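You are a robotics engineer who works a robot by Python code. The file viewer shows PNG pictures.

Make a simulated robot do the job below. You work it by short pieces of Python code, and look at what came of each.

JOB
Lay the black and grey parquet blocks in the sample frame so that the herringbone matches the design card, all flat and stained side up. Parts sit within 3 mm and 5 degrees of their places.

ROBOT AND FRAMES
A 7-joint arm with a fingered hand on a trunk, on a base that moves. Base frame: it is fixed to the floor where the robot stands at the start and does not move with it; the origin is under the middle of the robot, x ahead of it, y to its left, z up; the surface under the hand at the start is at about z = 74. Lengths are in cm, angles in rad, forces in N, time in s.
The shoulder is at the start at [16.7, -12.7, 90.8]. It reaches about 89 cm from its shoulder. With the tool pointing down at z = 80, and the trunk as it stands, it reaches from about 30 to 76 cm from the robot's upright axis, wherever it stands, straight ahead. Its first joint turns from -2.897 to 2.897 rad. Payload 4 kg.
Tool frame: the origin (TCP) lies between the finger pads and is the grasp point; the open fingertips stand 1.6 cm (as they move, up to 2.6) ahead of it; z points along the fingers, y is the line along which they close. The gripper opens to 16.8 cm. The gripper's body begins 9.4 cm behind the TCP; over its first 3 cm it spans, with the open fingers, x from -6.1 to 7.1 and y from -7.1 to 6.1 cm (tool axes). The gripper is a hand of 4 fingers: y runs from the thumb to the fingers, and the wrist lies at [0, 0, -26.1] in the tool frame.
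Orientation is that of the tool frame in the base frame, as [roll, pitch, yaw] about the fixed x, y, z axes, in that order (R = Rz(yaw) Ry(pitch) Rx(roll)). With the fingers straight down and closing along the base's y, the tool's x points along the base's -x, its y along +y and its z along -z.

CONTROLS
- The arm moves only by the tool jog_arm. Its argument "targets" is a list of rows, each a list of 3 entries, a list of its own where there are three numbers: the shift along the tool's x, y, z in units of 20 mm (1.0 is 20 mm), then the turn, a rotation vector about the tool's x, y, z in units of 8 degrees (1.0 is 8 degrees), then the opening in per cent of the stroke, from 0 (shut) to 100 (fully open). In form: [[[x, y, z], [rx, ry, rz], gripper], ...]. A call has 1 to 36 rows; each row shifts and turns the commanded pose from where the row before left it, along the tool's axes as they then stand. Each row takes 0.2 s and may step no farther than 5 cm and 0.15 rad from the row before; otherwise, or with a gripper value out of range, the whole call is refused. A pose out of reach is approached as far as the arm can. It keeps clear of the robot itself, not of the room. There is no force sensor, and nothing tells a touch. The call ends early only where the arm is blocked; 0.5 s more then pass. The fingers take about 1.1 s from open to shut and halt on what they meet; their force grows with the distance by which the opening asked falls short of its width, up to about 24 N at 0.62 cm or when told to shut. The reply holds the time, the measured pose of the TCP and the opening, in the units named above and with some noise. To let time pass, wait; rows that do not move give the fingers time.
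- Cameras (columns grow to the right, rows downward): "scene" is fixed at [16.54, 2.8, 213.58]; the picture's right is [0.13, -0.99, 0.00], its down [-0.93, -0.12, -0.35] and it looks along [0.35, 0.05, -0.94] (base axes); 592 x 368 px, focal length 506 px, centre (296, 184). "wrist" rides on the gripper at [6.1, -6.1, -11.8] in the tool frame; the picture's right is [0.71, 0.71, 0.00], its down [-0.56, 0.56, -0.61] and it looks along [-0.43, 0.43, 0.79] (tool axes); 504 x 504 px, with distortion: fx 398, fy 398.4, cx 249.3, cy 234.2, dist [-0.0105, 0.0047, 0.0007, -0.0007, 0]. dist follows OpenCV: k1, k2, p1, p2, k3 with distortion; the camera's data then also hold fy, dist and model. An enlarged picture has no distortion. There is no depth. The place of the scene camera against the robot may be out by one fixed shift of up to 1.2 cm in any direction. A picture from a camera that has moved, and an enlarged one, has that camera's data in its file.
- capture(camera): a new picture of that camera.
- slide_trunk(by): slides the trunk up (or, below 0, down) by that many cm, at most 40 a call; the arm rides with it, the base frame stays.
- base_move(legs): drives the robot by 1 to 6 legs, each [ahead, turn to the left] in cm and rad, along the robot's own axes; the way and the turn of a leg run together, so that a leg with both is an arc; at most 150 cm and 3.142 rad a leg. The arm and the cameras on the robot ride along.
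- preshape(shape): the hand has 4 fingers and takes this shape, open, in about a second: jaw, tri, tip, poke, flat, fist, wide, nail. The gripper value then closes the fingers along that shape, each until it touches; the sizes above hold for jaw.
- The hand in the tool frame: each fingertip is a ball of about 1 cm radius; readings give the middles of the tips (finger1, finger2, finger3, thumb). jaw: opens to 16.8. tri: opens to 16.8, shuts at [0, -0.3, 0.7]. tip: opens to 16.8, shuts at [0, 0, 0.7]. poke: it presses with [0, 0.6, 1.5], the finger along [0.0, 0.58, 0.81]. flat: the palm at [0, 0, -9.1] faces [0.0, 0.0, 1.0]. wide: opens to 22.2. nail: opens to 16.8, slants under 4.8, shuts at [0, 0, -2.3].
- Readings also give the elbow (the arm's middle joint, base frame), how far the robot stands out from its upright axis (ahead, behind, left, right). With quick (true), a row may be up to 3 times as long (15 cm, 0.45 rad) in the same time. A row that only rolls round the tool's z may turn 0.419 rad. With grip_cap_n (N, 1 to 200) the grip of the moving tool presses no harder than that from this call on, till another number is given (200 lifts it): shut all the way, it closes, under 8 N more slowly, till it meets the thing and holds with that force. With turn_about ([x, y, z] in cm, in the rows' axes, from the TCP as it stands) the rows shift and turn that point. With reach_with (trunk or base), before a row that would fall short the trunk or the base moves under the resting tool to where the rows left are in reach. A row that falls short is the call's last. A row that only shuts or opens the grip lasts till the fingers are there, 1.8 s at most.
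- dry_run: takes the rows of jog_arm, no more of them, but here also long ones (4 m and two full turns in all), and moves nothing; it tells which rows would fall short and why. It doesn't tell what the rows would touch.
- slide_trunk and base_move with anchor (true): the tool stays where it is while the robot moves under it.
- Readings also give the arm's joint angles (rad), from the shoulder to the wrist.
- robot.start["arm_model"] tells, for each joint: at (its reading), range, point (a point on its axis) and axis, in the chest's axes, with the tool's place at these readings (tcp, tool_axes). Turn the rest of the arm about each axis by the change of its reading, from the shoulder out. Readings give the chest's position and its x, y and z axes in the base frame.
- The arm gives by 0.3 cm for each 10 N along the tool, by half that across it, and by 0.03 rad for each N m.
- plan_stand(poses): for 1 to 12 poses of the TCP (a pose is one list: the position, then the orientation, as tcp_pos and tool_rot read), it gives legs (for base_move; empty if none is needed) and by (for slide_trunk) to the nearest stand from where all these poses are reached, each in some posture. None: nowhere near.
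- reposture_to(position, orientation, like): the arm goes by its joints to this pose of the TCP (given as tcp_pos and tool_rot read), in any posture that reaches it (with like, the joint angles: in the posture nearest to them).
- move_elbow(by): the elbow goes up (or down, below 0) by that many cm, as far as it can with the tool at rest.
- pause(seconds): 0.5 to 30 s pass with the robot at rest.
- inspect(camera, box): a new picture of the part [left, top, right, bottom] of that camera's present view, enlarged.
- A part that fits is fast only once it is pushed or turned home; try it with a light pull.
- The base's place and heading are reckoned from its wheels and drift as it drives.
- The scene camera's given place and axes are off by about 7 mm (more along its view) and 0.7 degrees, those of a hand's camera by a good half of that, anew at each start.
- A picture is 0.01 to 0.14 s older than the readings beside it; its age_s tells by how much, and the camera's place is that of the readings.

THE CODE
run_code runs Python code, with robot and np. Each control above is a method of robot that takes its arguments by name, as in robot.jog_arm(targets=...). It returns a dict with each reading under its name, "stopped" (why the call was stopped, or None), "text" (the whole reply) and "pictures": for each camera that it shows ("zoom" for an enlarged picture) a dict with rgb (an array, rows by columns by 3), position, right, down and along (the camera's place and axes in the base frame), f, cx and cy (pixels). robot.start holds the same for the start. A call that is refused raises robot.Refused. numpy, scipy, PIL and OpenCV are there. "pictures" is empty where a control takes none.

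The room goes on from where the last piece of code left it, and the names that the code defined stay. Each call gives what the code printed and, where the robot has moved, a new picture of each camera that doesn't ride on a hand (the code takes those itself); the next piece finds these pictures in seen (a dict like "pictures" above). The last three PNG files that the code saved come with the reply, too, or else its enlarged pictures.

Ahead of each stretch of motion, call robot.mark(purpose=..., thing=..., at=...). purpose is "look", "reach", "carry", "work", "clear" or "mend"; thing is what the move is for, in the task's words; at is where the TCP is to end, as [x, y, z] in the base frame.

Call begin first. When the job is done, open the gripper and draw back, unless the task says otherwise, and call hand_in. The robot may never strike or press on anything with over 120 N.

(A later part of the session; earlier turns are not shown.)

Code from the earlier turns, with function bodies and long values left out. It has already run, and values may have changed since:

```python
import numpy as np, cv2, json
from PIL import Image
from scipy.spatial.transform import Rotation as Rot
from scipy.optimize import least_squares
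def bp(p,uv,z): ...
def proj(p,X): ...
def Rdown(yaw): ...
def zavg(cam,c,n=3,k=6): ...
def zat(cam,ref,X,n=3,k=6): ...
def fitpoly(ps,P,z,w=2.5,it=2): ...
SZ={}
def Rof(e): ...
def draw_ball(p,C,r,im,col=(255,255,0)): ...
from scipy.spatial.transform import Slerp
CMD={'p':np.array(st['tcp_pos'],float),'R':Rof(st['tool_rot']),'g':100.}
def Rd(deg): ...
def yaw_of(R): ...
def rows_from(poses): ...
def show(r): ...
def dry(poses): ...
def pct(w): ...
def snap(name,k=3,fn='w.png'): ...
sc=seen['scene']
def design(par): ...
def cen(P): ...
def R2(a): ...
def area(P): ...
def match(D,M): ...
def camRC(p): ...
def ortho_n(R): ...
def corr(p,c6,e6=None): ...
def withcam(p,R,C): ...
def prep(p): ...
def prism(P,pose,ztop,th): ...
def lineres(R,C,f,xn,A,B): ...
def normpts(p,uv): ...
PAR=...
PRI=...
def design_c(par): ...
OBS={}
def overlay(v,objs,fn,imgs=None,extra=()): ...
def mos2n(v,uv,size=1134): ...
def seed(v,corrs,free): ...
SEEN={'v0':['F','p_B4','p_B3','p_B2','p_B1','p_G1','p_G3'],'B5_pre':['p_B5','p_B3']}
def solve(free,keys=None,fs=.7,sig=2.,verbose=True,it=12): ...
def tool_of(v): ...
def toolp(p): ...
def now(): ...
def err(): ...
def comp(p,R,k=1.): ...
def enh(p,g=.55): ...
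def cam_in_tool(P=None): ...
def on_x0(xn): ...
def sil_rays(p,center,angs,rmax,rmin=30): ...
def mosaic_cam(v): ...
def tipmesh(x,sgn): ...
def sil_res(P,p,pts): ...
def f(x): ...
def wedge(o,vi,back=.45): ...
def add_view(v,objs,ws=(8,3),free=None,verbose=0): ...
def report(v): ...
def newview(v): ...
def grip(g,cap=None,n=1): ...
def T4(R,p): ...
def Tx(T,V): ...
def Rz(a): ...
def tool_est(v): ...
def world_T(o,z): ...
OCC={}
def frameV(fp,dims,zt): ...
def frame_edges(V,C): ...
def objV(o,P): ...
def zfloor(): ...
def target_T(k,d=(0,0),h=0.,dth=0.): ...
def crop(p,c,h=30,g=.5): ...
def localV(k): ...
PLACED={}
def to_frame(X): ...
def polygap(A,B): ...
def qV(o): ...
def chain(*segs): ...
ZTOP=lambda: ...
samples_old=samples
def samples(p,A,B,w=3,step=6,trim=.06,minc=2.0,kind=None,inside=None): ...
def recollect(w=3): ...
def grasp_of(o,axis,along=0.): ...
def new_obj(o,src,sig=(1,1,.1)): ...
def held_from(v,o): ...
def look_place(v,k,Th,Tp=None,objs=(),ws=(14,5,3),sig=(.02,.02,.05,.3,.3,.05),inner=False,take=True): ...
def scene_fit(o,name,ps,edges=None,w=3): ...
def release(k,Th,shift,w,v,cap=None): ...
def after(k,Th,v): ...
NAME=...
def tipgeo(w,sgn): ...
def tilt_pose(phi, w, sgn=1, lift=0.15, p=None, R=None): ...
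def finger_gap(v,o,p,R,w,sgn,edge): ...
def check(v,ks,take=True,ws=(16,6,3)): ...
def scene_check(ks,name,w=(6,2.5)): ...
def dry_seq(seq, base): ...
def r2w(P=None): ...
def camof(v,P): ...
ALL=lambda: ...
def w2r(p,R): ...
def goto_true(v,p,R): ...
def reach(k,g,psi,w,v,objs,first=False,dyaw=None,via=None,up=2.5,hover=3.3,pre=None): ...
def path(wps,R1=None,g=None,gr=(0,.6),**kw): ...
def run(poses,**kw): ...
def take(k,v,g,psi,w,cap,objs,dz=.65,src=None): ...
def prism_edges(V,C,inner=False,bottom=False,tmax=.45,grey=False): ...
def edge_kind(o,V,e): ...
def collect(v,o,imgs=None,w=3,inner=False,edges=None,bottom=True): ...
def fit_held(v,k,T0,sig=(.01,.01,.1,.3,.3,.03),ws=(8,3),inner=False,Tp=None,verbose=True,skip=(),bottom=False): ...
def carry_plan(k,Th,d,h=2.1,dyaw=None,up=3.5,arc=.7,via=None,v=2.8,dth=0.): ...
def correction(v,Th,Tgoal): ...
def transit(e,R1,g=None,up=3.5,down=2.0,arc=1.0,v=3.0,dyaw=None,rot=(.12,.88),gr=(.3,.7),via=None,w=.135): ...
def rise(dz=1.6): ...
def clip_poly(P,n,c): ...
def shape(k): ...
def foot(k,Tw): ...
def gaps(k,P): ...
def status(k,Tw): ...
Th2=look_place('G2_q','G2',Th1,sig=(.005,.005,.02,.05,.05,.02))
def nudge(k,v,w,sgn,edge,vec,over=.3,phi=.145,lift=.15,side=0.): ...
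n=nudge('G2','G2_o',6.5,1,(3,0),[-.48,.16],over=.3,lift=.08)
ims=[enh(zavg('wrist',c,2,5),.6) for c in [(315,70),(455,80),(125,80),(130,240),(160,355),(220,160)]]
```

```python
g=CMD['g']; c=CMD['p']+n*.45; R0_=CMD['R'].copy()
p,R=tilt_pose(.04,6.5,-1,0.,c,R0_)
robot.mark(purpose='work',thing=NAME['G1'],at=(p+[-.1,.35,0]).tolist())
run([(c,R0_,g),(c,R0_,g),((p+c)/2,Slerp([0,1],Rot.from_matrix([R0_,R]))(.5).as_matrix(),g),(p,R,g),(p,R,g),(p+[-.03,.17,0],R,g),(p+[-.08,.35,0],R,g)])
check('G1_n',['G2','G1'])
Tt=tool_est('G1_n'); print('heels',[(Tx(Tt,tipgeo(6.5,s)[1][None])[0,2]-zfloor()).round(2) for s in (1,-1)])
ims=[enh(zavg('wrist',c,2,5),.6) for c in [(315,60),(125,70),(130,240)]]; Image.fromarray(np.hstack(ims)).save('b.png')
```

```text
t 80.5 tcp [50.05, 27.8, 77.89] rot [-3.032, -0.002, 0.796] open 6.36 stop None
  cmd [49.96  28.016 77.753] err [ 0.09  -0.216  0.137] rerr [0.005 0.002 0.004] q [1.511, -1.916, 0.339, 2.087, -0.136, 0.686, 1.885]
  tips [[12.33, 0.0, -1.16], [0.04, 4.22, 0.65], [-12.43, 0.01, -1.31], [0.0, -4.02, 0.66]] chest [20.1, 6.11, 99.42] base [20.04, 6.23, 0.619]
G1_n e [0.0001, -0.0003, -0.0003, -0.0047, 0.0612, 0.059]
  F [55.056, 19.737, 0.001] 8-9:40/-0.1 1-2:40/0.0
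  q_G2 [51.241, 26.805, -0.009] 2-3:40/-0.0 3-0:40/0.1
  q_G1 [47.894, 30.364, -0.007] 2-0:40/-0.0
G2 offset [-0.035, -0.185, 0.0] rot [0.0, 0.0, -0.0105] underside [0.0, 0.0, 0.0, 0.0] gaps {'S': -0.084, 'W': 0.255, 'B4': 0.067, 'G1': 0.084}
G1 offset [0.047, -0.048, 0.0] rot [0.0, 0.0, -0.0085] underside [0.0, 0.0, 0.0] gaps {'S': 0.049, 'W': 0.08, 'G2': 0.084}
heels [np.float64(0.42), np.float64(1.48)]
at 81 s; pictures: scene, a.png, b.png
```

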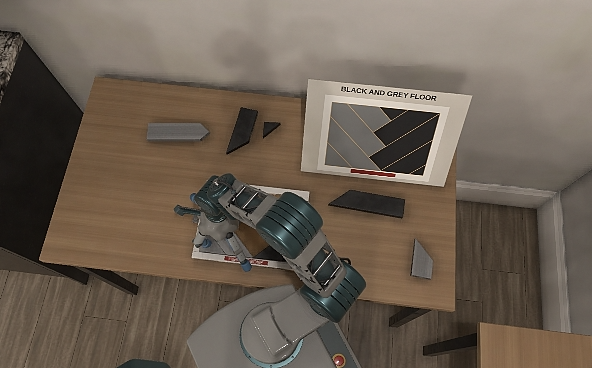

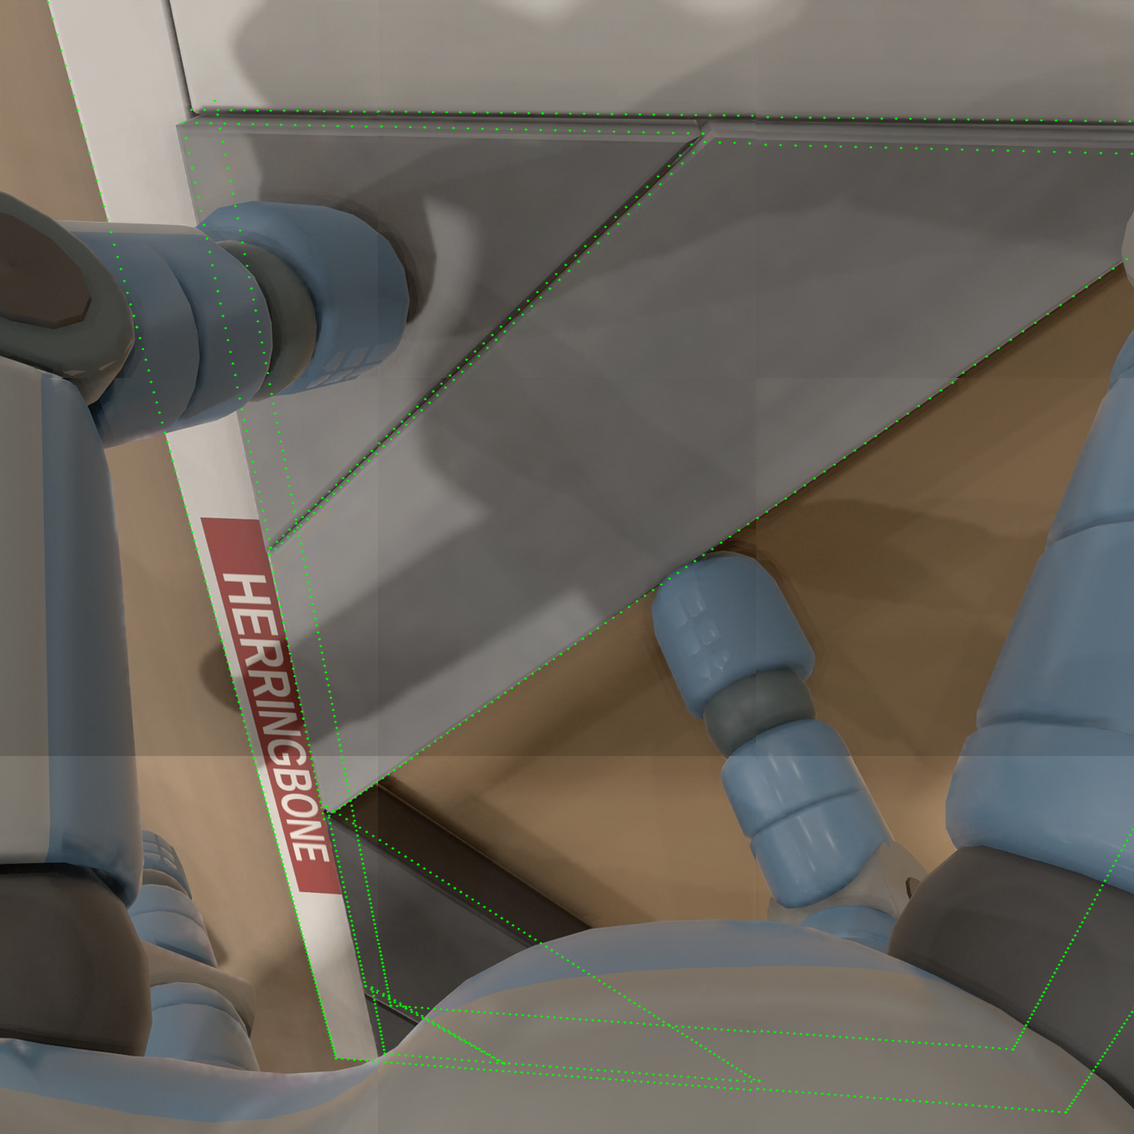

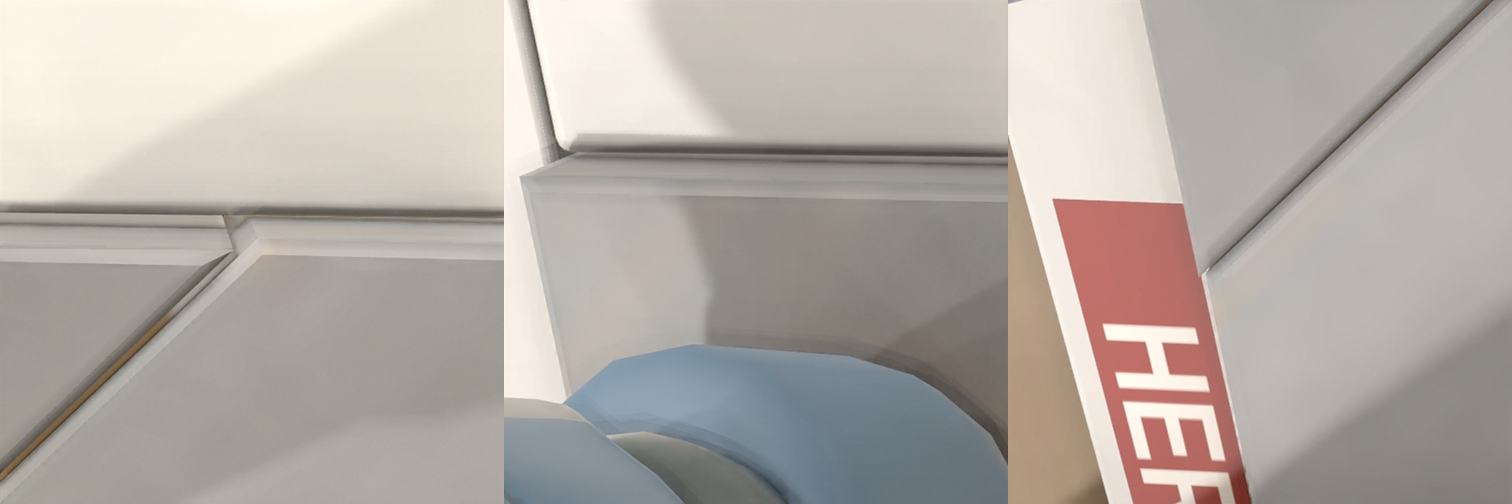

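```python
g=CMD['g']; c=CMD['p'].copy(); R0_=CMD['R'].copy()
p,R=tilt_pose(.04,6.5,1,0.,c+[0,-.15,.36],R0_); p=p+n*.35; ax=R[:,0]*[1,1,0]; pe=p+ax*7.3
gap,n=finger_gap('G1_n','q_G2',pe,R,6.5,1,(3,0))
p1=pe-n*(gap-.1); p2=p1-n*.4; p3=p2+[-.4,0,0]
robot.mark(purpose='work',thing=NAME['G2'],at=p3.tolist())
pl=chain(lambda:[(c+[0,-.1,.3],R0_,g),(p,R,g)],lambda:path([pe],R,v=1.8),lambda:[(p1,R,g),((p1+p2)/2,R,g),(p2,R,g),((p2+p3)/2,R,g),(p3,R,g)])
run(pl); check('G2_m',['G2'])
```

```text
finger gap 0.14 centre over top 0.12 heel over floor 0.39 other heel 1.84
t 83.6 tcp [54.9, 33.08, 77.93] rot [-2.999, -0.006, 0.797] open 6.75 stop None
  cmd [54.662 33.077 77.911] err [0.238 0.003 0.019] rerr [ 0.003 -0.006  0.005] q [1.4, -1.751, 0.48, 1.855, -0.195, 0.768, 1.881]
  tips [[12.33, 0.0, -1.16], [0.02, 4.5, 0.68], [-12.43, 0.01, -1.31], [-0.04, -4.23, 0.67]] chest [20.14, 6.26, 99.35] base [20.05, 6.23, 0.619]
G2_m e [-0.0007, -0.0005, 0.001, -0.0437, -0.0127, 0.0111]
  F [55.061, 19.733, 0.001] 4-5:40/0.0 8-9:40/0.0 15-12:40/0.1
  q_G2 [51.32, 26.949, 0.002] 3-0:40/-0.0
G2 offset [0.038, -0.038, 0.0] rot [0.0, 0.0, 0.0005] underside [0.0, 0.0, 0.0, 0.0] gaps {'S': 0.084, 'W': 0.086, 'B4': 0.073, 'G1': -0.002}
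at 84 s; pictures: scene, a.png
```

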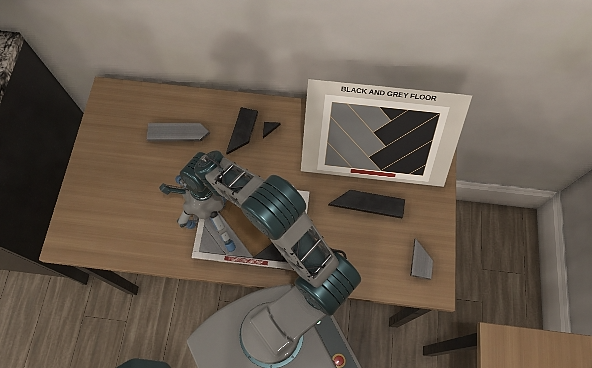

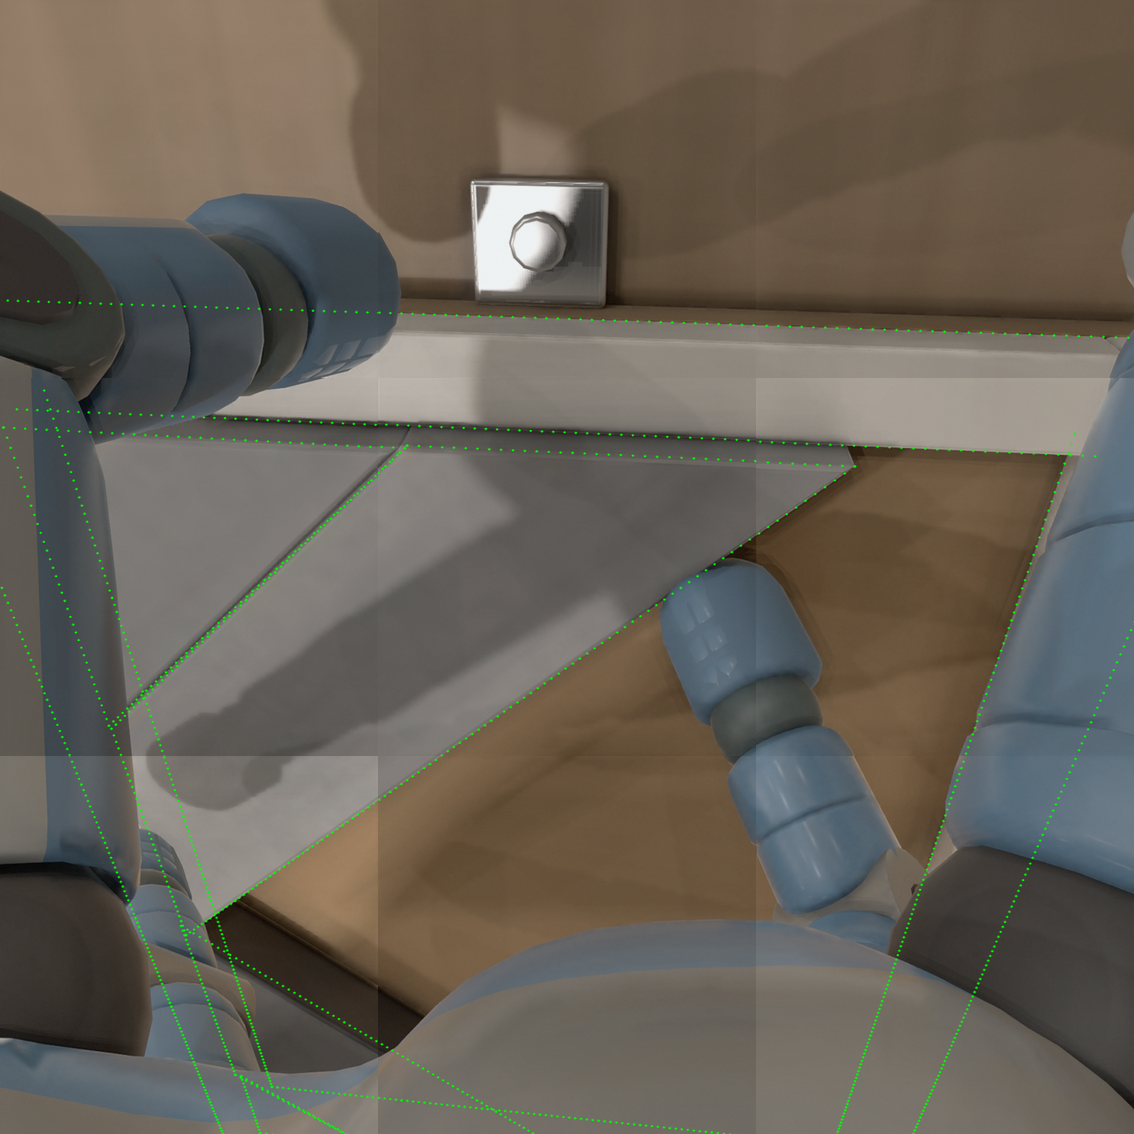

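```python
def backoff(n,d=.6,dz=1.7):
    return lambda:[(CMD['p']+n*d*.7+[0,0,.05],CMD['R'].copy(),CMD['g']),(CMD['p']+n*d+[0,0,dz*.45],CMD['R'].copy(),CMD['g']),(CMD['p']+n*d+[0,0,dz],CMD['R'].copy(),CMD['g'])]
g,psi=grasp_of('p_B3',135); psi-=360; print(g,psi)
reach('B3',g,psi,6.9,'B3_h',['p_B3'],pre=backoff(n),up=2)
F=PAR['F']; SZ['s3']=[zat('scene',sc,np.r_[F[:2]+np.array(d),76]) for d in ((-5,-6),(5,-6),(-5,6),(5,6))]
Image.fromarray(enh(SZ['s3'][2],.7)).resize((1184,736),Image.BICUBIC).save('b.png')
```

```text
[ 65.488 -13.164] -93.7610605343254
27 every row is in reach

t 89.3 tcp [65.31, -12.88, 79.06] rot [3.141, -0.002, 1.516] open 7.08 stop None
  cmd [ 65.216 -12.919  78.978] err [0.094 0.039 0.082] rerr [ 0.002 -0.001  0.002] q [1.979, -1.192, 0.414, 1.902, -0.003, 0.826, -0.115]
  tips [[12.33, 0.0, -1.16], [-0.09, 4.41, 0.62], [-12.43, 0.01, -1.31], [-0.04, -4.36, 0.57]] chest [20.19, 6.24, 99.29] base [20.05, 6.23, 0.619]
B3_h e [0.0001, -0.0002, -0.0013, 0.0376, 0.0596, -0.0488]
  p_B3 [65.362, -13.156, 2.291] 0-1:40/-0.0 1-2:40/0.2 2-3:39/-0.0 3-0:40/0.1
at 89 s; pictures: scene, a.png, b.png
```

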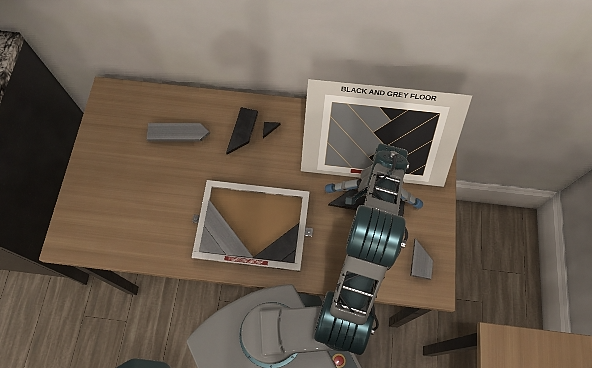

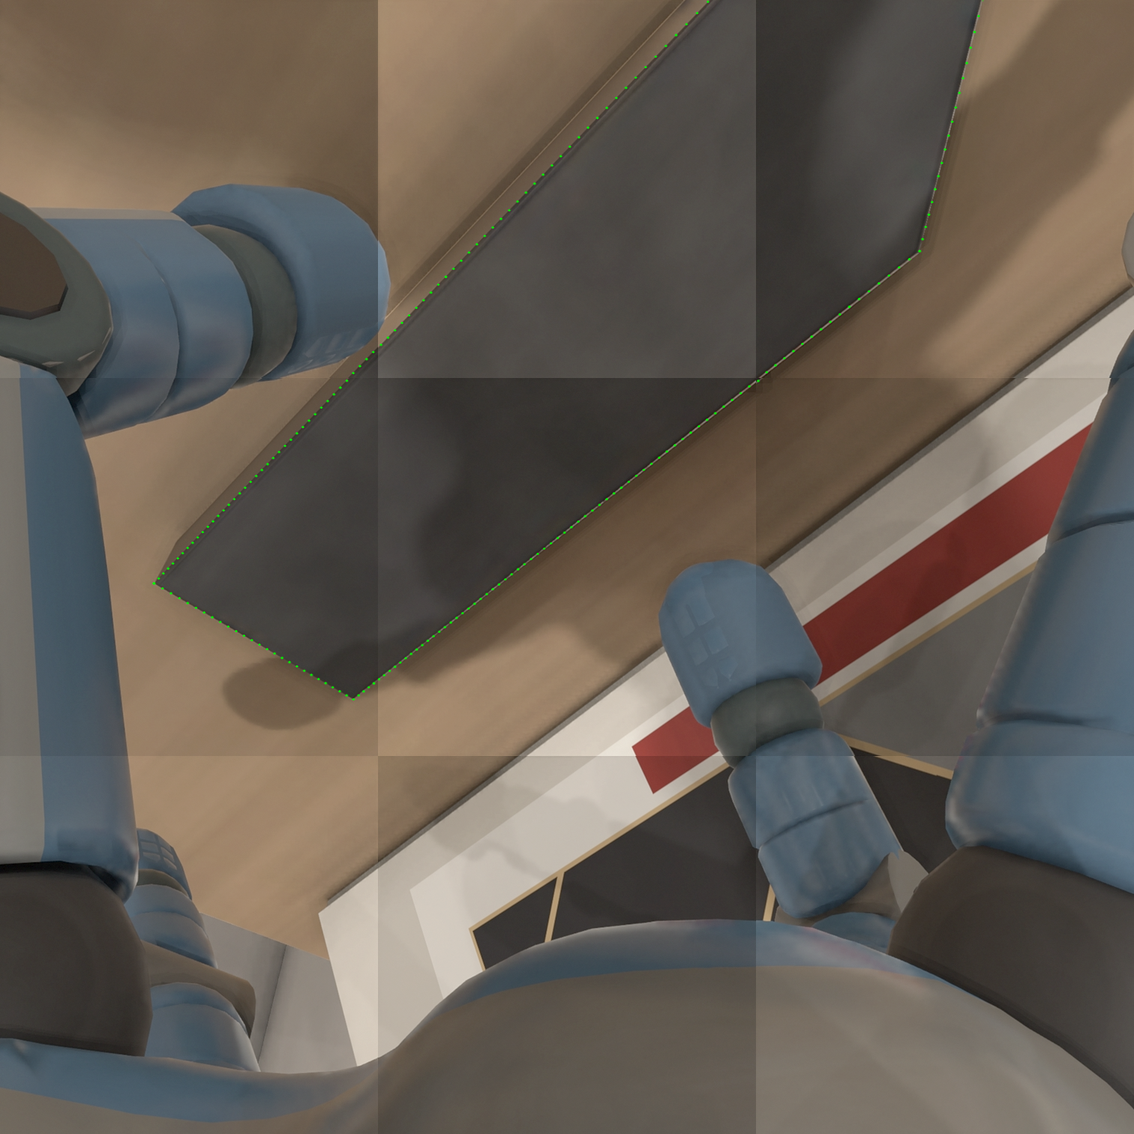

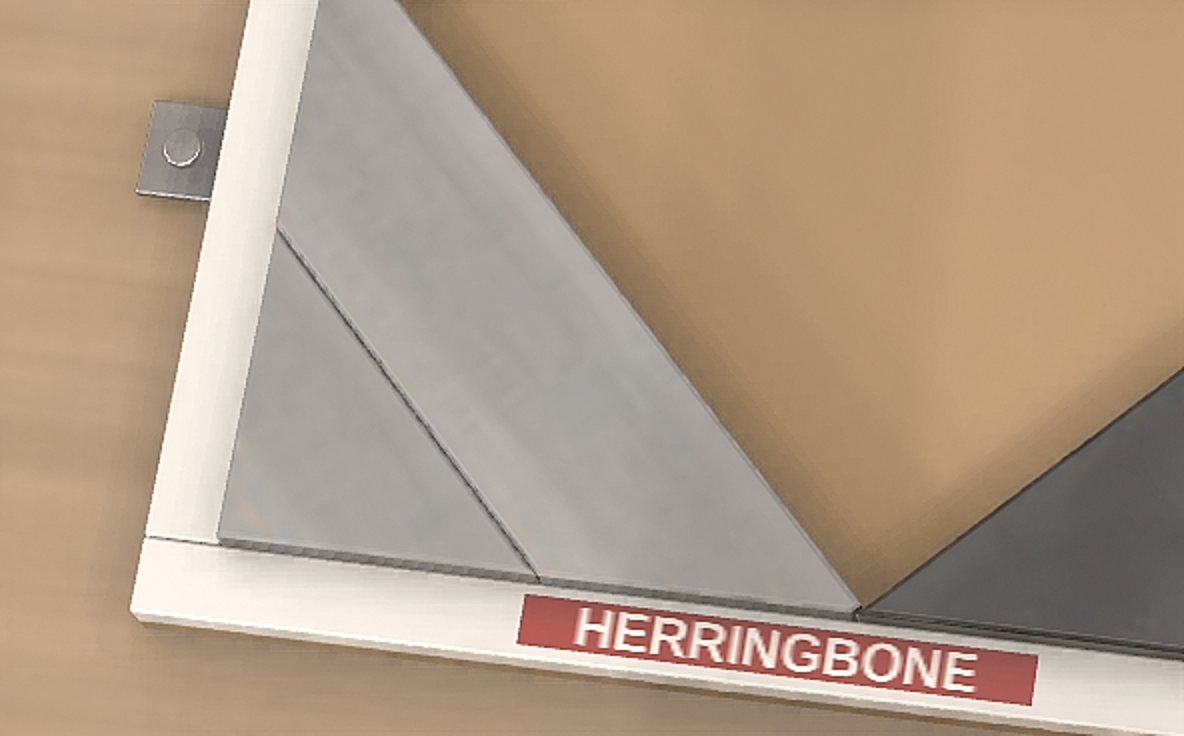

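```python
R,C=camof('scene',PAR)
def scene_edge(o,e,ps,kind='chroma',w=3):
    R,C=camof('scene',PAR); V=objV(o,PAR); n=len(V)//2; ins=V[:n].mean(0)-(V[e[0]]+V[e[1]])/2; ins/=np.linalg.norm(ins); out=[]
    for p in ps:
        q=withcam(p,R,C); uv=samples(q,V[e[0]],V[e[1]],w,kind=kind,inside=ins,step=3)
        if len(uv): out.append(bp(q,uv,V[0,2]))
    if not out: return None
    Q=to_frame(np.vstack(out)); D=design_c(PAR['des'])[o[2:4]]; a,b=D[e[0]],D[e[1]]; L=np.linalg.norm(b-a); d=(b-a)/L; nn=np.array([d[1],-d[0]])
    t=(Q-a)@d/L; off=(Q-a)@nn; r=least_squares(lambda x:x[0]*(1-t)+x[1]*t-off,[np.median(off)]*2,loss='cauchy',f_scale=.015).x
    print(o,e,kind,len(t),'t %.2f-%.2f'%(t.min(),t.max()),'outward offset at the two ends',r.round(3),'normal',nn.round(2)); return r
ps=SZ['s3']
scene_edge('q_G2',(3,0),ps); scene_edge('q_B4',(3,0),ps)
scene_edge('q_G2',(0,1),ps,'black'); scene_edge('q_G1',(0,1),ps,'black')
for o,e in (('q_G2',(0,1)),('q_G1',(0,1))):
    V=objV(o,PAR); q=withcam(ps[2],R,C); uv=samples_old(q,V[e[0]],V[e[1]],3,3); Q=to_frame(bp(q,uv,V[0,2])); print(o,'W gap',(PAR['dims'][1]/2-Q[:,1]).round(2)[::6])
Rw,Cw=camof('G2_m',PAR); V=objV('q_G2',PAR); m=(V[3]+V[0])/2; nn=np.array([.707,-.707,0]); print('t wrist',(m-Cw)@nn/(Cw[2]-m[2]),'t scene',(m-C)@nn/(C[2]-m[2]))
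print(PAR['des'],PAR['dims']); Image.fromarray(enh(ps[0],.6)).resize((1184,736),Image.BICUBIC).save('a.png')
```

```text
q_G2 (3, 0) chroma 341 t 0.03-0.98 outward offset at the two ends [-0.008 -0.025] normal [ 0.71 -0.71]
q_B4 (3, 0) chroma 230 t 0.03-0.97 outward offset at the two ends [-0.027 -0.029] normal [0.71 0.71]
q_G2 (0, 1) black 5 t 0.25-0.31 outward offset at the two ends [0.082 0.059] normal [0. 1.]
q_G1 (0, 1) black 1 t 0.03-0.03 outward offset at the two ends [0.043 0.043] normal [0. 1.]
q_G2 W gap [-0.02 -0.02 -0.02 -0.02 -0.02 -0.02 -0.03]
q_G1 W gap [ 0.01  0.01 -0.    0.    0.   -0.   -0.   -0.  ]
t wrist 0.5559468842012499 t scene 0.07175470379766911
[26.399 19.431  7.558 -0.736  7.785  0.027] [19.465 26.457  1.783  1.518  0.885]
at 89 s; pictures: a.png
```

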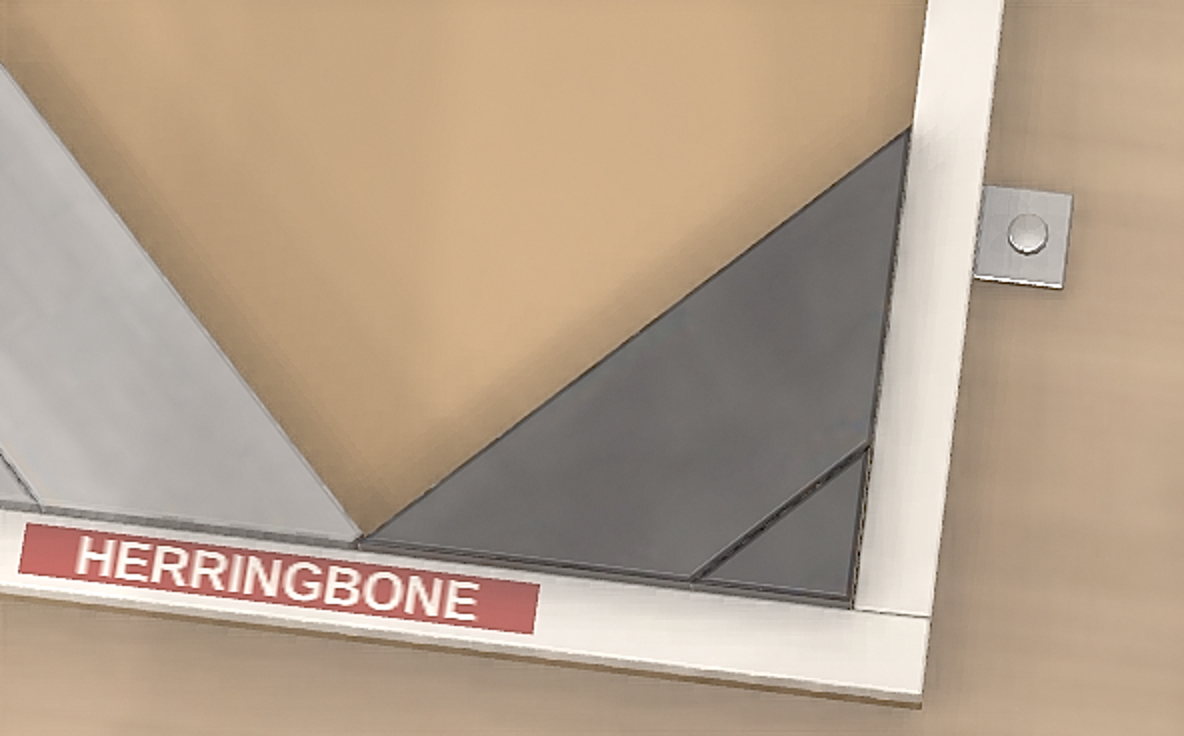

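```python
def set_q(k,du,dv_=None,rot=0.,sig=(.01,.01,.001)):
    o='q_'+k
    for key in [key for key in OBS if key[1]==o]: OBS.pop(key)
    for vv in SEEN: SEEN[vv]=[x for x in SEEN[vv] if x!=o]
    QREL[k]=(np.array(du,float),rot); sync_q()
QREL={}
def sync_q():
    for k,(d,rot) in QREL.items():
        Tg=target_T(k,d,0,rot); new_obj('q_'+k,[Tg[0,3],Tg[1,3],PAR['F'][2]+rot],(.01,.01,.001))
set_q('G2',(.02,.043),rot=-.0008); set_q('G1',(-.01,.04)); set_q('B4',(-.01,-.03)); set_q('B5',(-.0,-.03))
_add=add_view
def add_view(v,objs,**kw):
    _add(v,objs,**kw); sync_q()
g,psi=grasp_of('p_B3',135); psi-=360
Th=take('B3','B3_h',g,psi,4.7,3.2,[])
```

```text
[-0.05  -0.084 -2.753]
t 92.1 tcp [65.41, -13.05, 76.36] rot [3.14, -0.002, 1.516] open 5.23 stop None
  cmd [ 65.166 -13.003  76.226] err [ 0.244 -0.047  0.134] rerr [ 0.002 -0.002  0.004] q [2.028, -1.246, 0.503, 1.88, -0.002, 0.759, -0.11]
  tips [[11.83, 0.0, -0.69], [0.04, 3.49, 0.7], [-11.83, 0.04, -0.72], [0.04, -3.44, 0.5]] chest [20.14, 6.14, 99.49] base [20.05, 6.23, 0.619]
B3_c e [-0.0003, -0.001, -0.0002, 0.0136, -0.0178, -0.0244]
  p_B3z [65.521, -13.212, 2.291] 0-1:39/0.0 1-2:40/0.0 2-3:29/0.1 3-0:40/-0.0
[ 0.009 -0.126  2.093] moved [ 0.164 -0.057 -0.   ]
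at 92 s; pictures: scene, a.png
```

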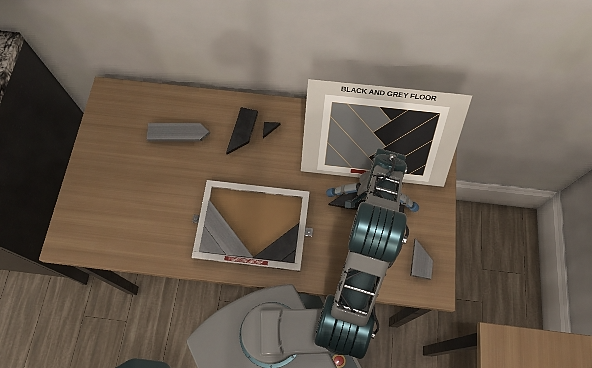

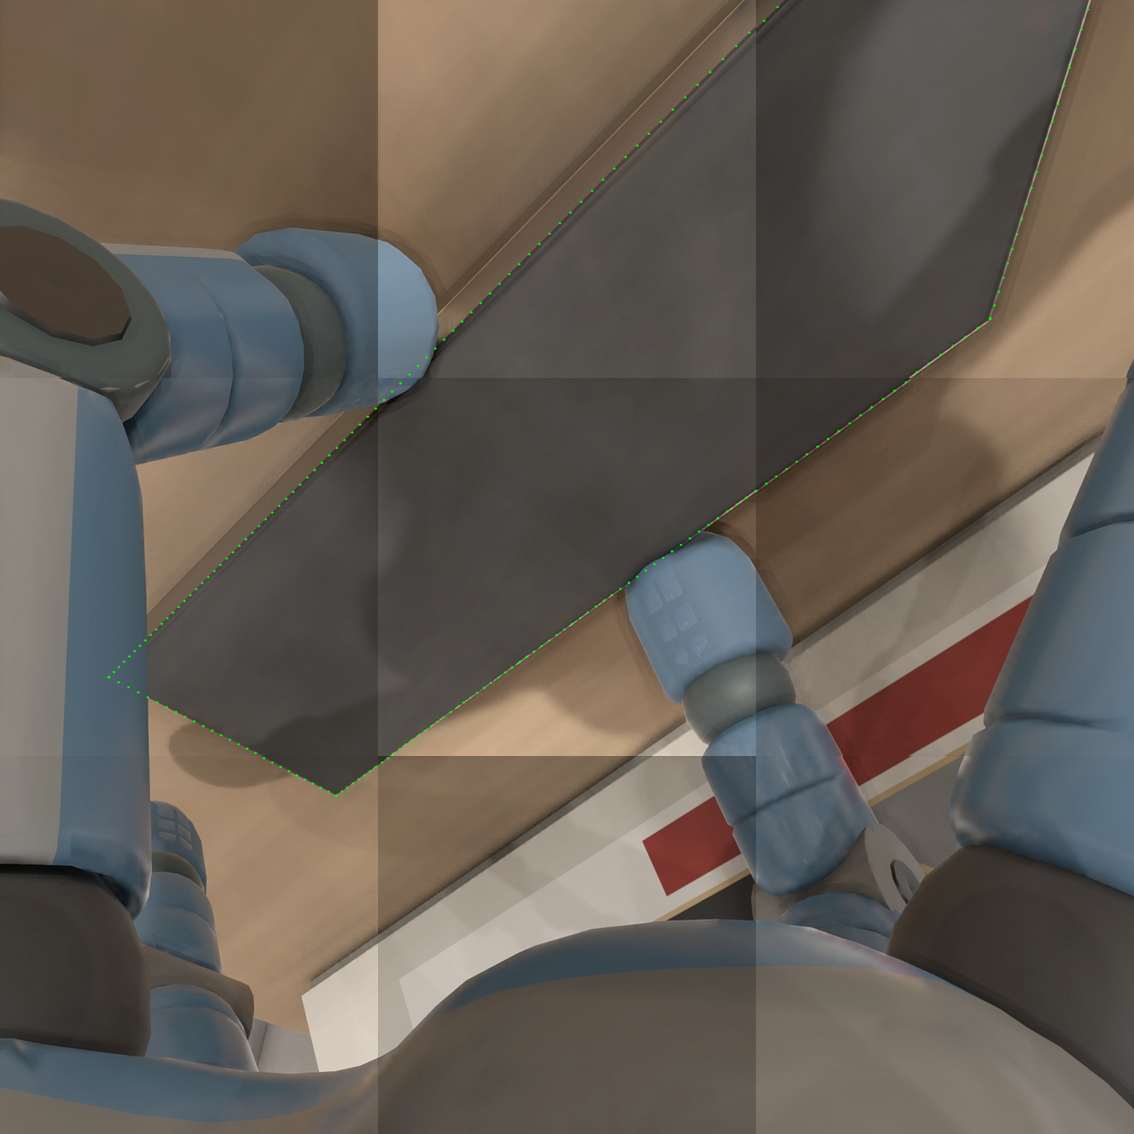

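```python
def card_clear(pl,k=None,Th=None):
    m=99
    for p,R,g in pl:
        T=r2w()@T4(R,p); X=Tx(T,np.array([[13.7,0,-1],[-13.7,0,-1],[0,6,0],[0,-6,0],[8,-8,-12],[7,7,-10],[-7,7,-10],[-7,-7,-10]],float))
        if k: X=np.vstack([X,Tx(T@Th,localV(k))])
        d=np.maximum((73.2+.565*(X[:,2]-74.2)-X[:,0])*.87,X[:,1]-9.3); m=min(m,d.min())
    return round(m,1)
def dd(nw,ne): return ((nw+ne)/2**.5,(nw-ne)/2**.5)
pl=carry_plan('B3',Th,dd(.35,.1),h=2.1,up=3.8,via=[[58,-2,81]],dyaw=None); print(card_clear(pl,'B3',Th),yaw_of(pl[-1][1]))
assert card_clear(pl,'B3',Th)>1.5
run(pl); Th1=look_place('B3_p','B3',Th,sig=(.03,.03,.05,.2,.2,.05))
```

```text
29 every row is in reach

2.7 135.67771064083956
t 98.3 tcp [54.14, 13.46, 78.96] rot [-3.141, -0.003, -0.768] open 5.22 stop None
  cmd [54.03  13.448 79.004] err [ 0.11   0.012 -0.044] rerr [-0.002 -0.003  0.006] q [1.918, -1.984, 0.246, 2.166, 0.005, 0.73, 3.018]
  tips [[11.16, 0.02, -0.23], [0.04, 3.49, 0.7], [-11.01, -0.06, -0.23], [0.02, -3.51, 0.66]] chest [20.16, 6.15, 99.49] base [20.05, 6.23, 0.619]
held B3 d [0.0165, 0.0075, -0.0, -0.0337, 0.0306, -0.0686] sd [0.004, 0.006, 0.001, 0.015, 0.025, 0.029] 0-1:13/-0.1 1-2:18/0.6 2-3:10/-0.1 3-0:60/0.1
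B3_p e [-0.0003, 0.0015, 0.0004, -0.002, -0.0522, -0.0208]
  F [55.062, 19.741, 0.001] 1-2:40/-0.0 2-3:40/0.0
B3 offset [0.443, 0.227, 1.981] rot [0.0167, 0.0061, 0.0057] underside [2.15, 2.11, 1.85, 1.81] gaps {'N': -0.318, 'S': 0.727, 'E': 0.297, 'B4': 0.504, 'G2': 0.215}
at 98 s; pictures: scene, a.png
```

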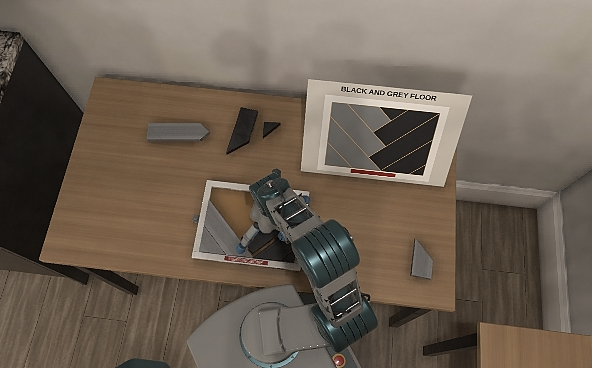

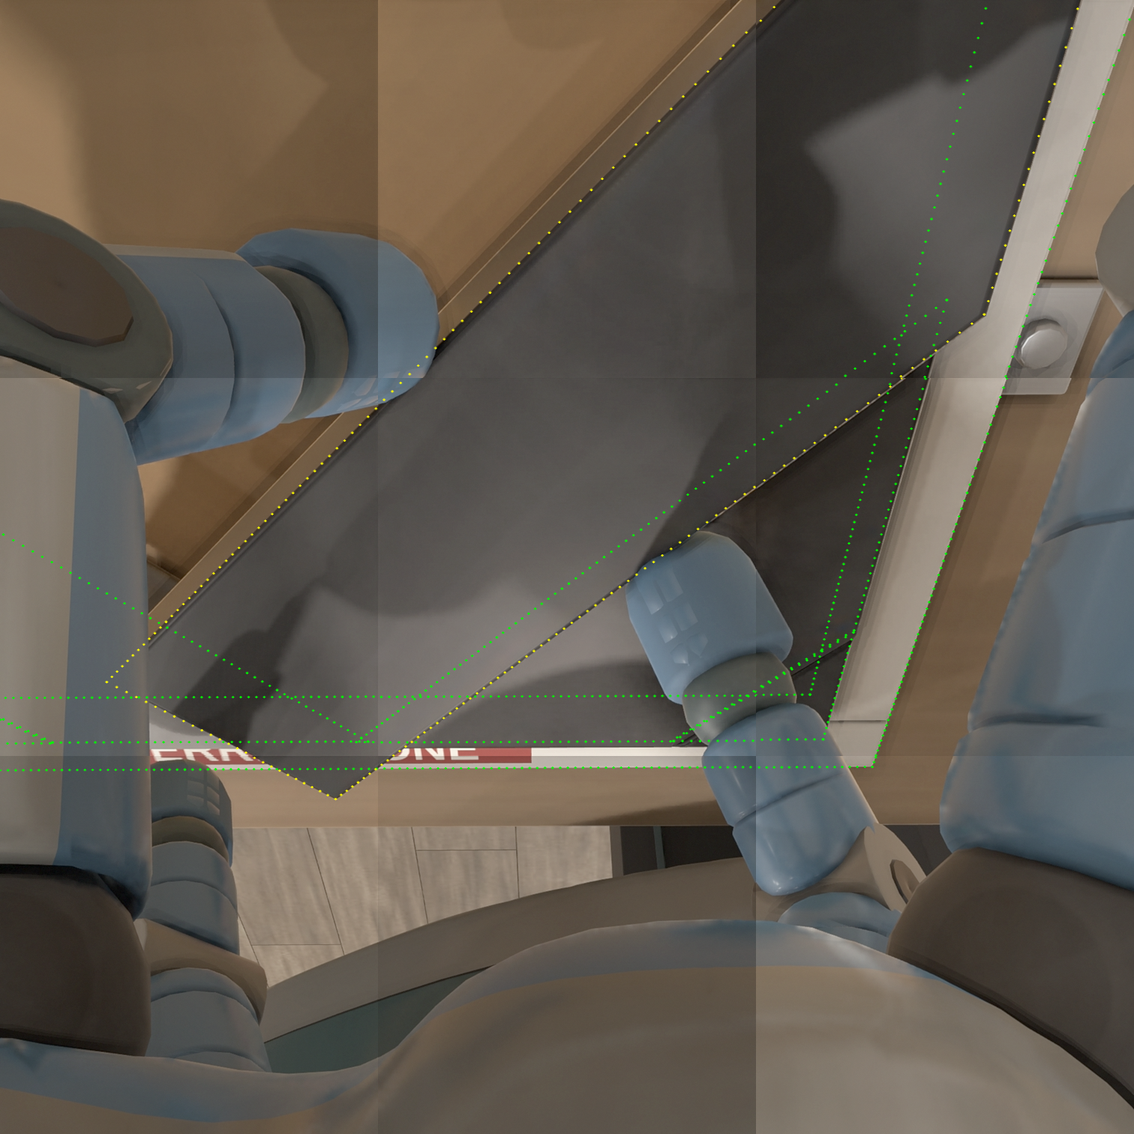

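```python
PAR['dims']=np.r_[PAR['dims'][:5],[0.,1.0,2.0,.2]]; PRI['dims']=(np.array([19.6,26.6,1.8,1.5,1.0,0,1.0,2.0,.2]),np.array([.3,.3,.02,.1,.05,.05,.2,.3,.15]))
def frameV(fp,dims,zt):
    Hi,Wi,rail,h,dep,xc,hw,ln,hb=dims; S_=np.array([[1,1],[-1,1],[-1,-1],[1,-1]])
    I=S_*[Hi/2,Wi/2]; O=S_*[Hi/2+rail,Wi/2+rail]; f=lambda P,z:np.c_[P@R2(fp[2]).T+fp[:2],np.full(4,z)]; y0=Wi/2+rail
    K=np.array([[xc+hw,y0],[xc+hw,y0+ln],[xc-hw,y0+ln],[xc-hw,y0]])
    return np.vstack([f(O,zt+h),f(O,zt+h-dep),f(I,zt+h),f(I,zt+h-dep),f(K,zt+hb),f(K[::-1]*[1,-1],zt+hb)])
_fe=frame_edges
def frame_edges(V,C):
    E=_fe(V,C)
    for b in (16,20):
        for i in range(3):
            nr=np.cross(V[b+i+1]-V[b+i],[0,0,1.]); nr/=np.linalg.norm(nr); d=C-V[b+i]
            if nr@d/d[2]<.1: E.append((b+i,b+i+1))
    return E
_ek2=edge_kind
def edge_kind(o,V,e):
    if o[0]=='F' and e[0]>=16:
        nr=np.cross(V[e[1]]-V[e[0]],[0,0,1.]); return 'chroma',-nr/np.linalg.norm(nr)
    return _ek2(o,V,e)
FV=[v for v in SEEN if 'F' in SEEN[v]]
for w in (8,3):
    for v in FV: collect(v,'F',w=w)
    collect('scene','F',SZ['F'],min(w,4)); solve(ALL(),fs=max(.7,w/4),verbose=0)
sync_q(); print(PAR['dims'],PAR['des'],PAR['F'],PAR['hand'],PAR['zt'])
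for v in ('B3_p','G2_m','B4_q','G2_c'): report(v)
_s2=samples
def samples(p,A,B,w=3,step=6,trim=.06,minc=2.0,kind=None,inside=None):
    uv=_s2(p,A,B,w,step,trim,minc,kind,inside)
    if kind=='chroma' and OVER[0]:
        u2=samples_old(p,A,B,w,step,trim,4.,'black',inside)
        if len(u2):
            im=p['_im']; a,b=proj(p,[A,B]); d=(b-a)/np.linalg.norm(b-a); nn=np.array([-d[1],d[0]])
            if (proj(p,np.array(A)+.05*inside)[0]-a)@nn>0: nn=-nn
            o=np.clip(np.round(u2+nn*4).astype(int),0,503); c=im[o[:,1],o[:,0]]; u2=u2[(c[:,2]+1)/(c[:,0]+1)>.78]+nn*OVER[1]
            uv=np.vstack([uv,u2])
    return uv
OVER=[False,.7]
def fit_held2(*a,**k):
    OVER[0]=True
    try: return fit_held(*a,**k)
    finally: OVER[0]=False
Th=held_from('B3_c','p_B3z'); Th1=fit_held2('B3_p','B3',Th1,Tp=Th,sig=(.03,.03,.05,.1,.1,.05),ws=(4,3)); status('B3',tool_est('B3_p')@Th1)
overlay('B3_p',['F']+list(PLACED.values()),'a.png',extra=[Tx(tool_est('B3_p')@Th1,localV('B3'))])
ps=[zat('scene',sc,np.r_[PAR['F'][:2]+np.array(d),77]) for d in ((-5,0),(7,-10))]
overlay('scene',['F']+list(PLACED.values()),'b.png',imgs=ps,extra=[Tx(tool_est('B3_p')@Th1,localV('B3'))])
```

```text
[19.453 26.45   1.784  1.516  0.882  0.009  1.14   2.173  0.054] [26.405 19.429  7.558 -0.732  7.785  0.028] [55.052 19.732  0.001] [0.001 0.002 0.006 0.26  0.006 0.452] [74.158]
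B3_p e [-0.0001, 0.0017, 0.0005, 0.0251, -0.0494, 0.006]
  F [55.052, 19.732, 0.001] 1-2:40/-0.1 2-3:40/0.0 20-21:12/0.2 21-22:23/-0.0
G2_m e [-0.0009, -0.0003, 0.0012, -0.0605, -0.0168, 0.0341]
  F [55.052, 19.732, 0.001] 4-5:40/0.1 8-9:40/-0.1 15-12:40/0.0 18-19:12/-0.1
B4_q e [0.001, -0.0017, 0.0005, -0.0371, 0.057, 0.0006]
  F [55.052, 19.732, 0.001] 5-6:40/-0.1 9-10:40/0.2 2-3:40/-0.1 14-15:19/0.1 3-0:40/-0.0 15-12:40/-0.0 21-22:16/0.1 22-23:13/0.0
G2_c e [0.0008, -0.002, -0.0009, -0.0021, 0.0219, -0.0341]
  F [55.052, 19.732, 0.001] 4-5:40/0.0 16-17:12/-0.3 17-18:8/-0.2
  p_G2z [53.686, 43.302, 2.331] 4-5:40/0.1 5-6:25/-0.3 2-3:40/0.1 3-0:40/-0.1
held B3 d [0.0096, 0.0121, 0.0007, -0.0321, 0.0132, -0.044] sd [0.002, 0.003, 0.001, 0.008, 0.012, 0.015] 0-1:38/-0.1 1-2:60/0.2 2-3:60/0.0 3-0:60/0.1
B3 offset [0.492, 0.227, 2.034] rot [0.0099, 0.0108, 0.0065] underside [2.17, 2.17, 1.94, 1.86] gaps {'N': -0.377, 'S': 0.767, 'E': 0.296, 'B4': 0.531, 'G2': 0.247}
at 98 s; pictures: a.png, b.png
```

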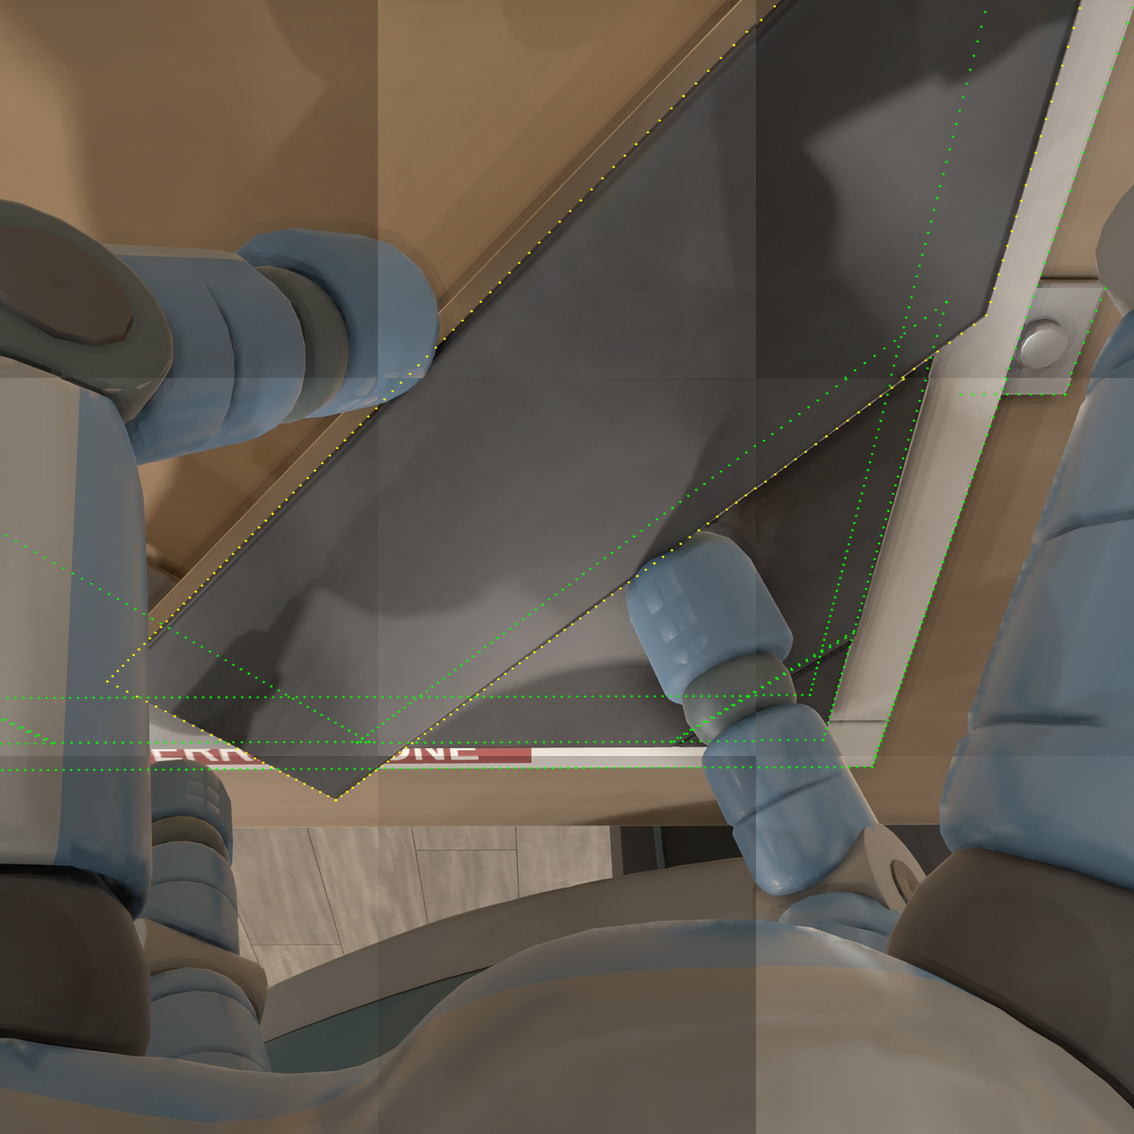

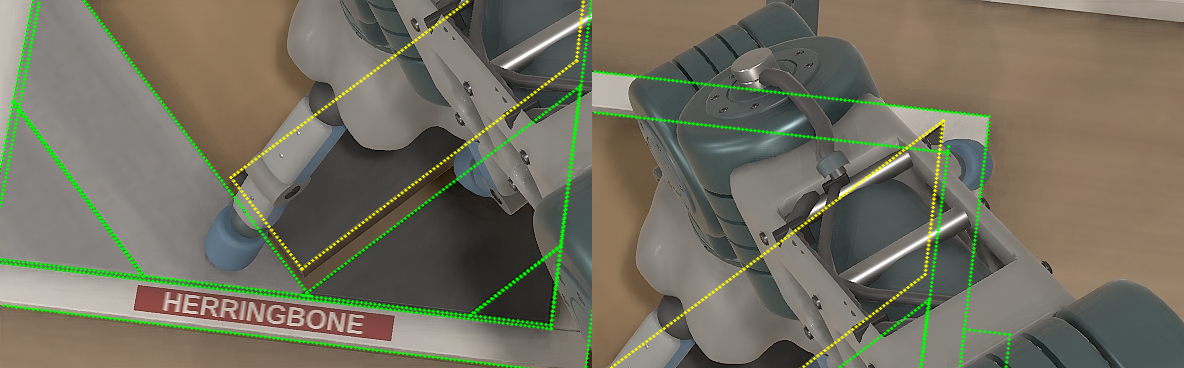

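```python
QZ=.08
def zfloor(): return PAR['zt'][0]+PAR['dims'][3]-PAR['dims'][4]+QZ
def objV(o,P):
    if o[0]=='F': return frameV(P[o],P['dims'],P['zt'][0])
    z=P['zt'][0]+(P['dims'][3]-P['dims'][4]+QZ if o[0]=='q' else 0)
    return prism(design_c(P['des'])[o[2:4]],P[o],z+P['th'][0],P['th'][0])
def look_place(v,k,Th,Tp=None,objs=(),ws=(14,5,3),sig=(.02,.02,.05,.3,.3,.05),take=True):
    if take: snap(v,fn=None)
    fh=fit_held2 if k[0]=='B' else fit_held
    newview(v); Th1=fit_held(v,k,Th,Tp=Tp,sig=sig,ws=(14,5,3),verbose=False)
    OCC[v]={'held':lambda:Tx(tool_est(v)@Th1,localV(k))}; OCC[v].update({o:qV(o) for o in PLACED.values()})
    add_view(v,['F']+list(objs),ws=ws,verbose=1); Th1=fh(v,k,Th1,Tp=Tp if Tp is not None else Th,sig=sig,ws=(3,3))
    status(k,tool_est(v)@Th1); overlay(v,['F']+list(PLACED.values()),'a.png',extra=[Tx(tool_est(v)@Th1,localV(k))]); return Th1
def scene_pic(ds,extra=(),fn='b.png',draw=True,g=.6):
    ps=[zat('scene',sc,np.r_[PAR['F'][:2]+np.array(d),76.3]) for d in ds]; R,C=camof('scene',PAR); out=[]
    for p in ps:
        im=cv2.resize(enh(p,g),(1184,736),interpolation=cv2.INTER_CUBIC); q=withcam(p,R,C)
        for V,col in ([(objV(o,PAR),(0,255,0)) for o in PLACED.values()] if draw else [])+[(V,(255,255,0)) for V in extra]:
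            n=len(V)//2
            for i in range(n):
                a,b=V[i],V[(i+1)%n]
                for u in proj(q,a+np.linspace(0,1,int(np.linalg.norm(b-a)*2)+1)[:,None]*(b-a)): cv2.circle(im,tuple(np.round(((u+.5)*2-.5)*8).astype(int)),10,col,-1,cv2.LINE_AA,3)
        out.append(im)
    Image.fromarray(np.vstack(out)).save(fn); return ps
p,R=correction('B3_p',Th1,target_T('B3',dd(.35,.1),1.58,dth=.0065)); print(p-CMD['p'])
robot.mark(purpose='carry',thing=NAME['B3'],at=p.tolist())
run(path([p],CMD['R'],v=.4,nmin=3)); Th2=look_place('B3_q','B3',Th1,sig=(.005,.005,.02,.05,.05,.02))
_=scene_pic([(-4,-2)],[Tx(tool_est('B3_q')@Th2,localV('B3'))])
```

```text
[-0.173 -0.052 -0.374]
t 99.2 tcp [54.06, 13.54, 78.55] rot [-3.141, -0.003, -0.768] open 5.22 stop None
  cmd [53.856 13.396 78.63 ] err [ 0.204  0.144 -0.08 ] rerr [-0.002 -0.003  0.006] q [1.965, -2.023, 0.271, 2.143, 0.005, 0.728, 3.011]
  tips [[11.16, 0.02, -0.23], [0.04, 3.49, 0.7], [-11.01, -0.06, -0.23], [0.02, -3.51, 0.66]] chest [20.19, 6.37, 99.25] base [20.05, 6.23, 0.619]
B3_q e [0.0002, 0.0007, 0.0001, 0.076, 0.0006, 0.0072]
  F [55.046, 19.732, 0.001] 1-2:40/-0.1 2-3:40/0.0 20-21:12/0.2 21-22:19/-0.1
held B3 d [-0.0, 0.0017, -0.0001, 0.0001, -0.0006, -0.0051] sd [0.002, 0.002, 0.001, 0.008, 0.009, 0.011] 0-1:35/-0.1 1-2:60/0.2 2-3:60/0.1 3-0:60/0.2
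B3 offset [0.341, 0.216, 1.582] rot [0.0099, 0.0135, 0.007] underside [1.73, 1.74, 1.48, 1.38] gaps {'N': -0.23, 'S': 0.614, 'E': 0.285, 'B4': 0.413, 'G2': 0.147}
at 99 s; pictures: scene, a.png, b.png
```

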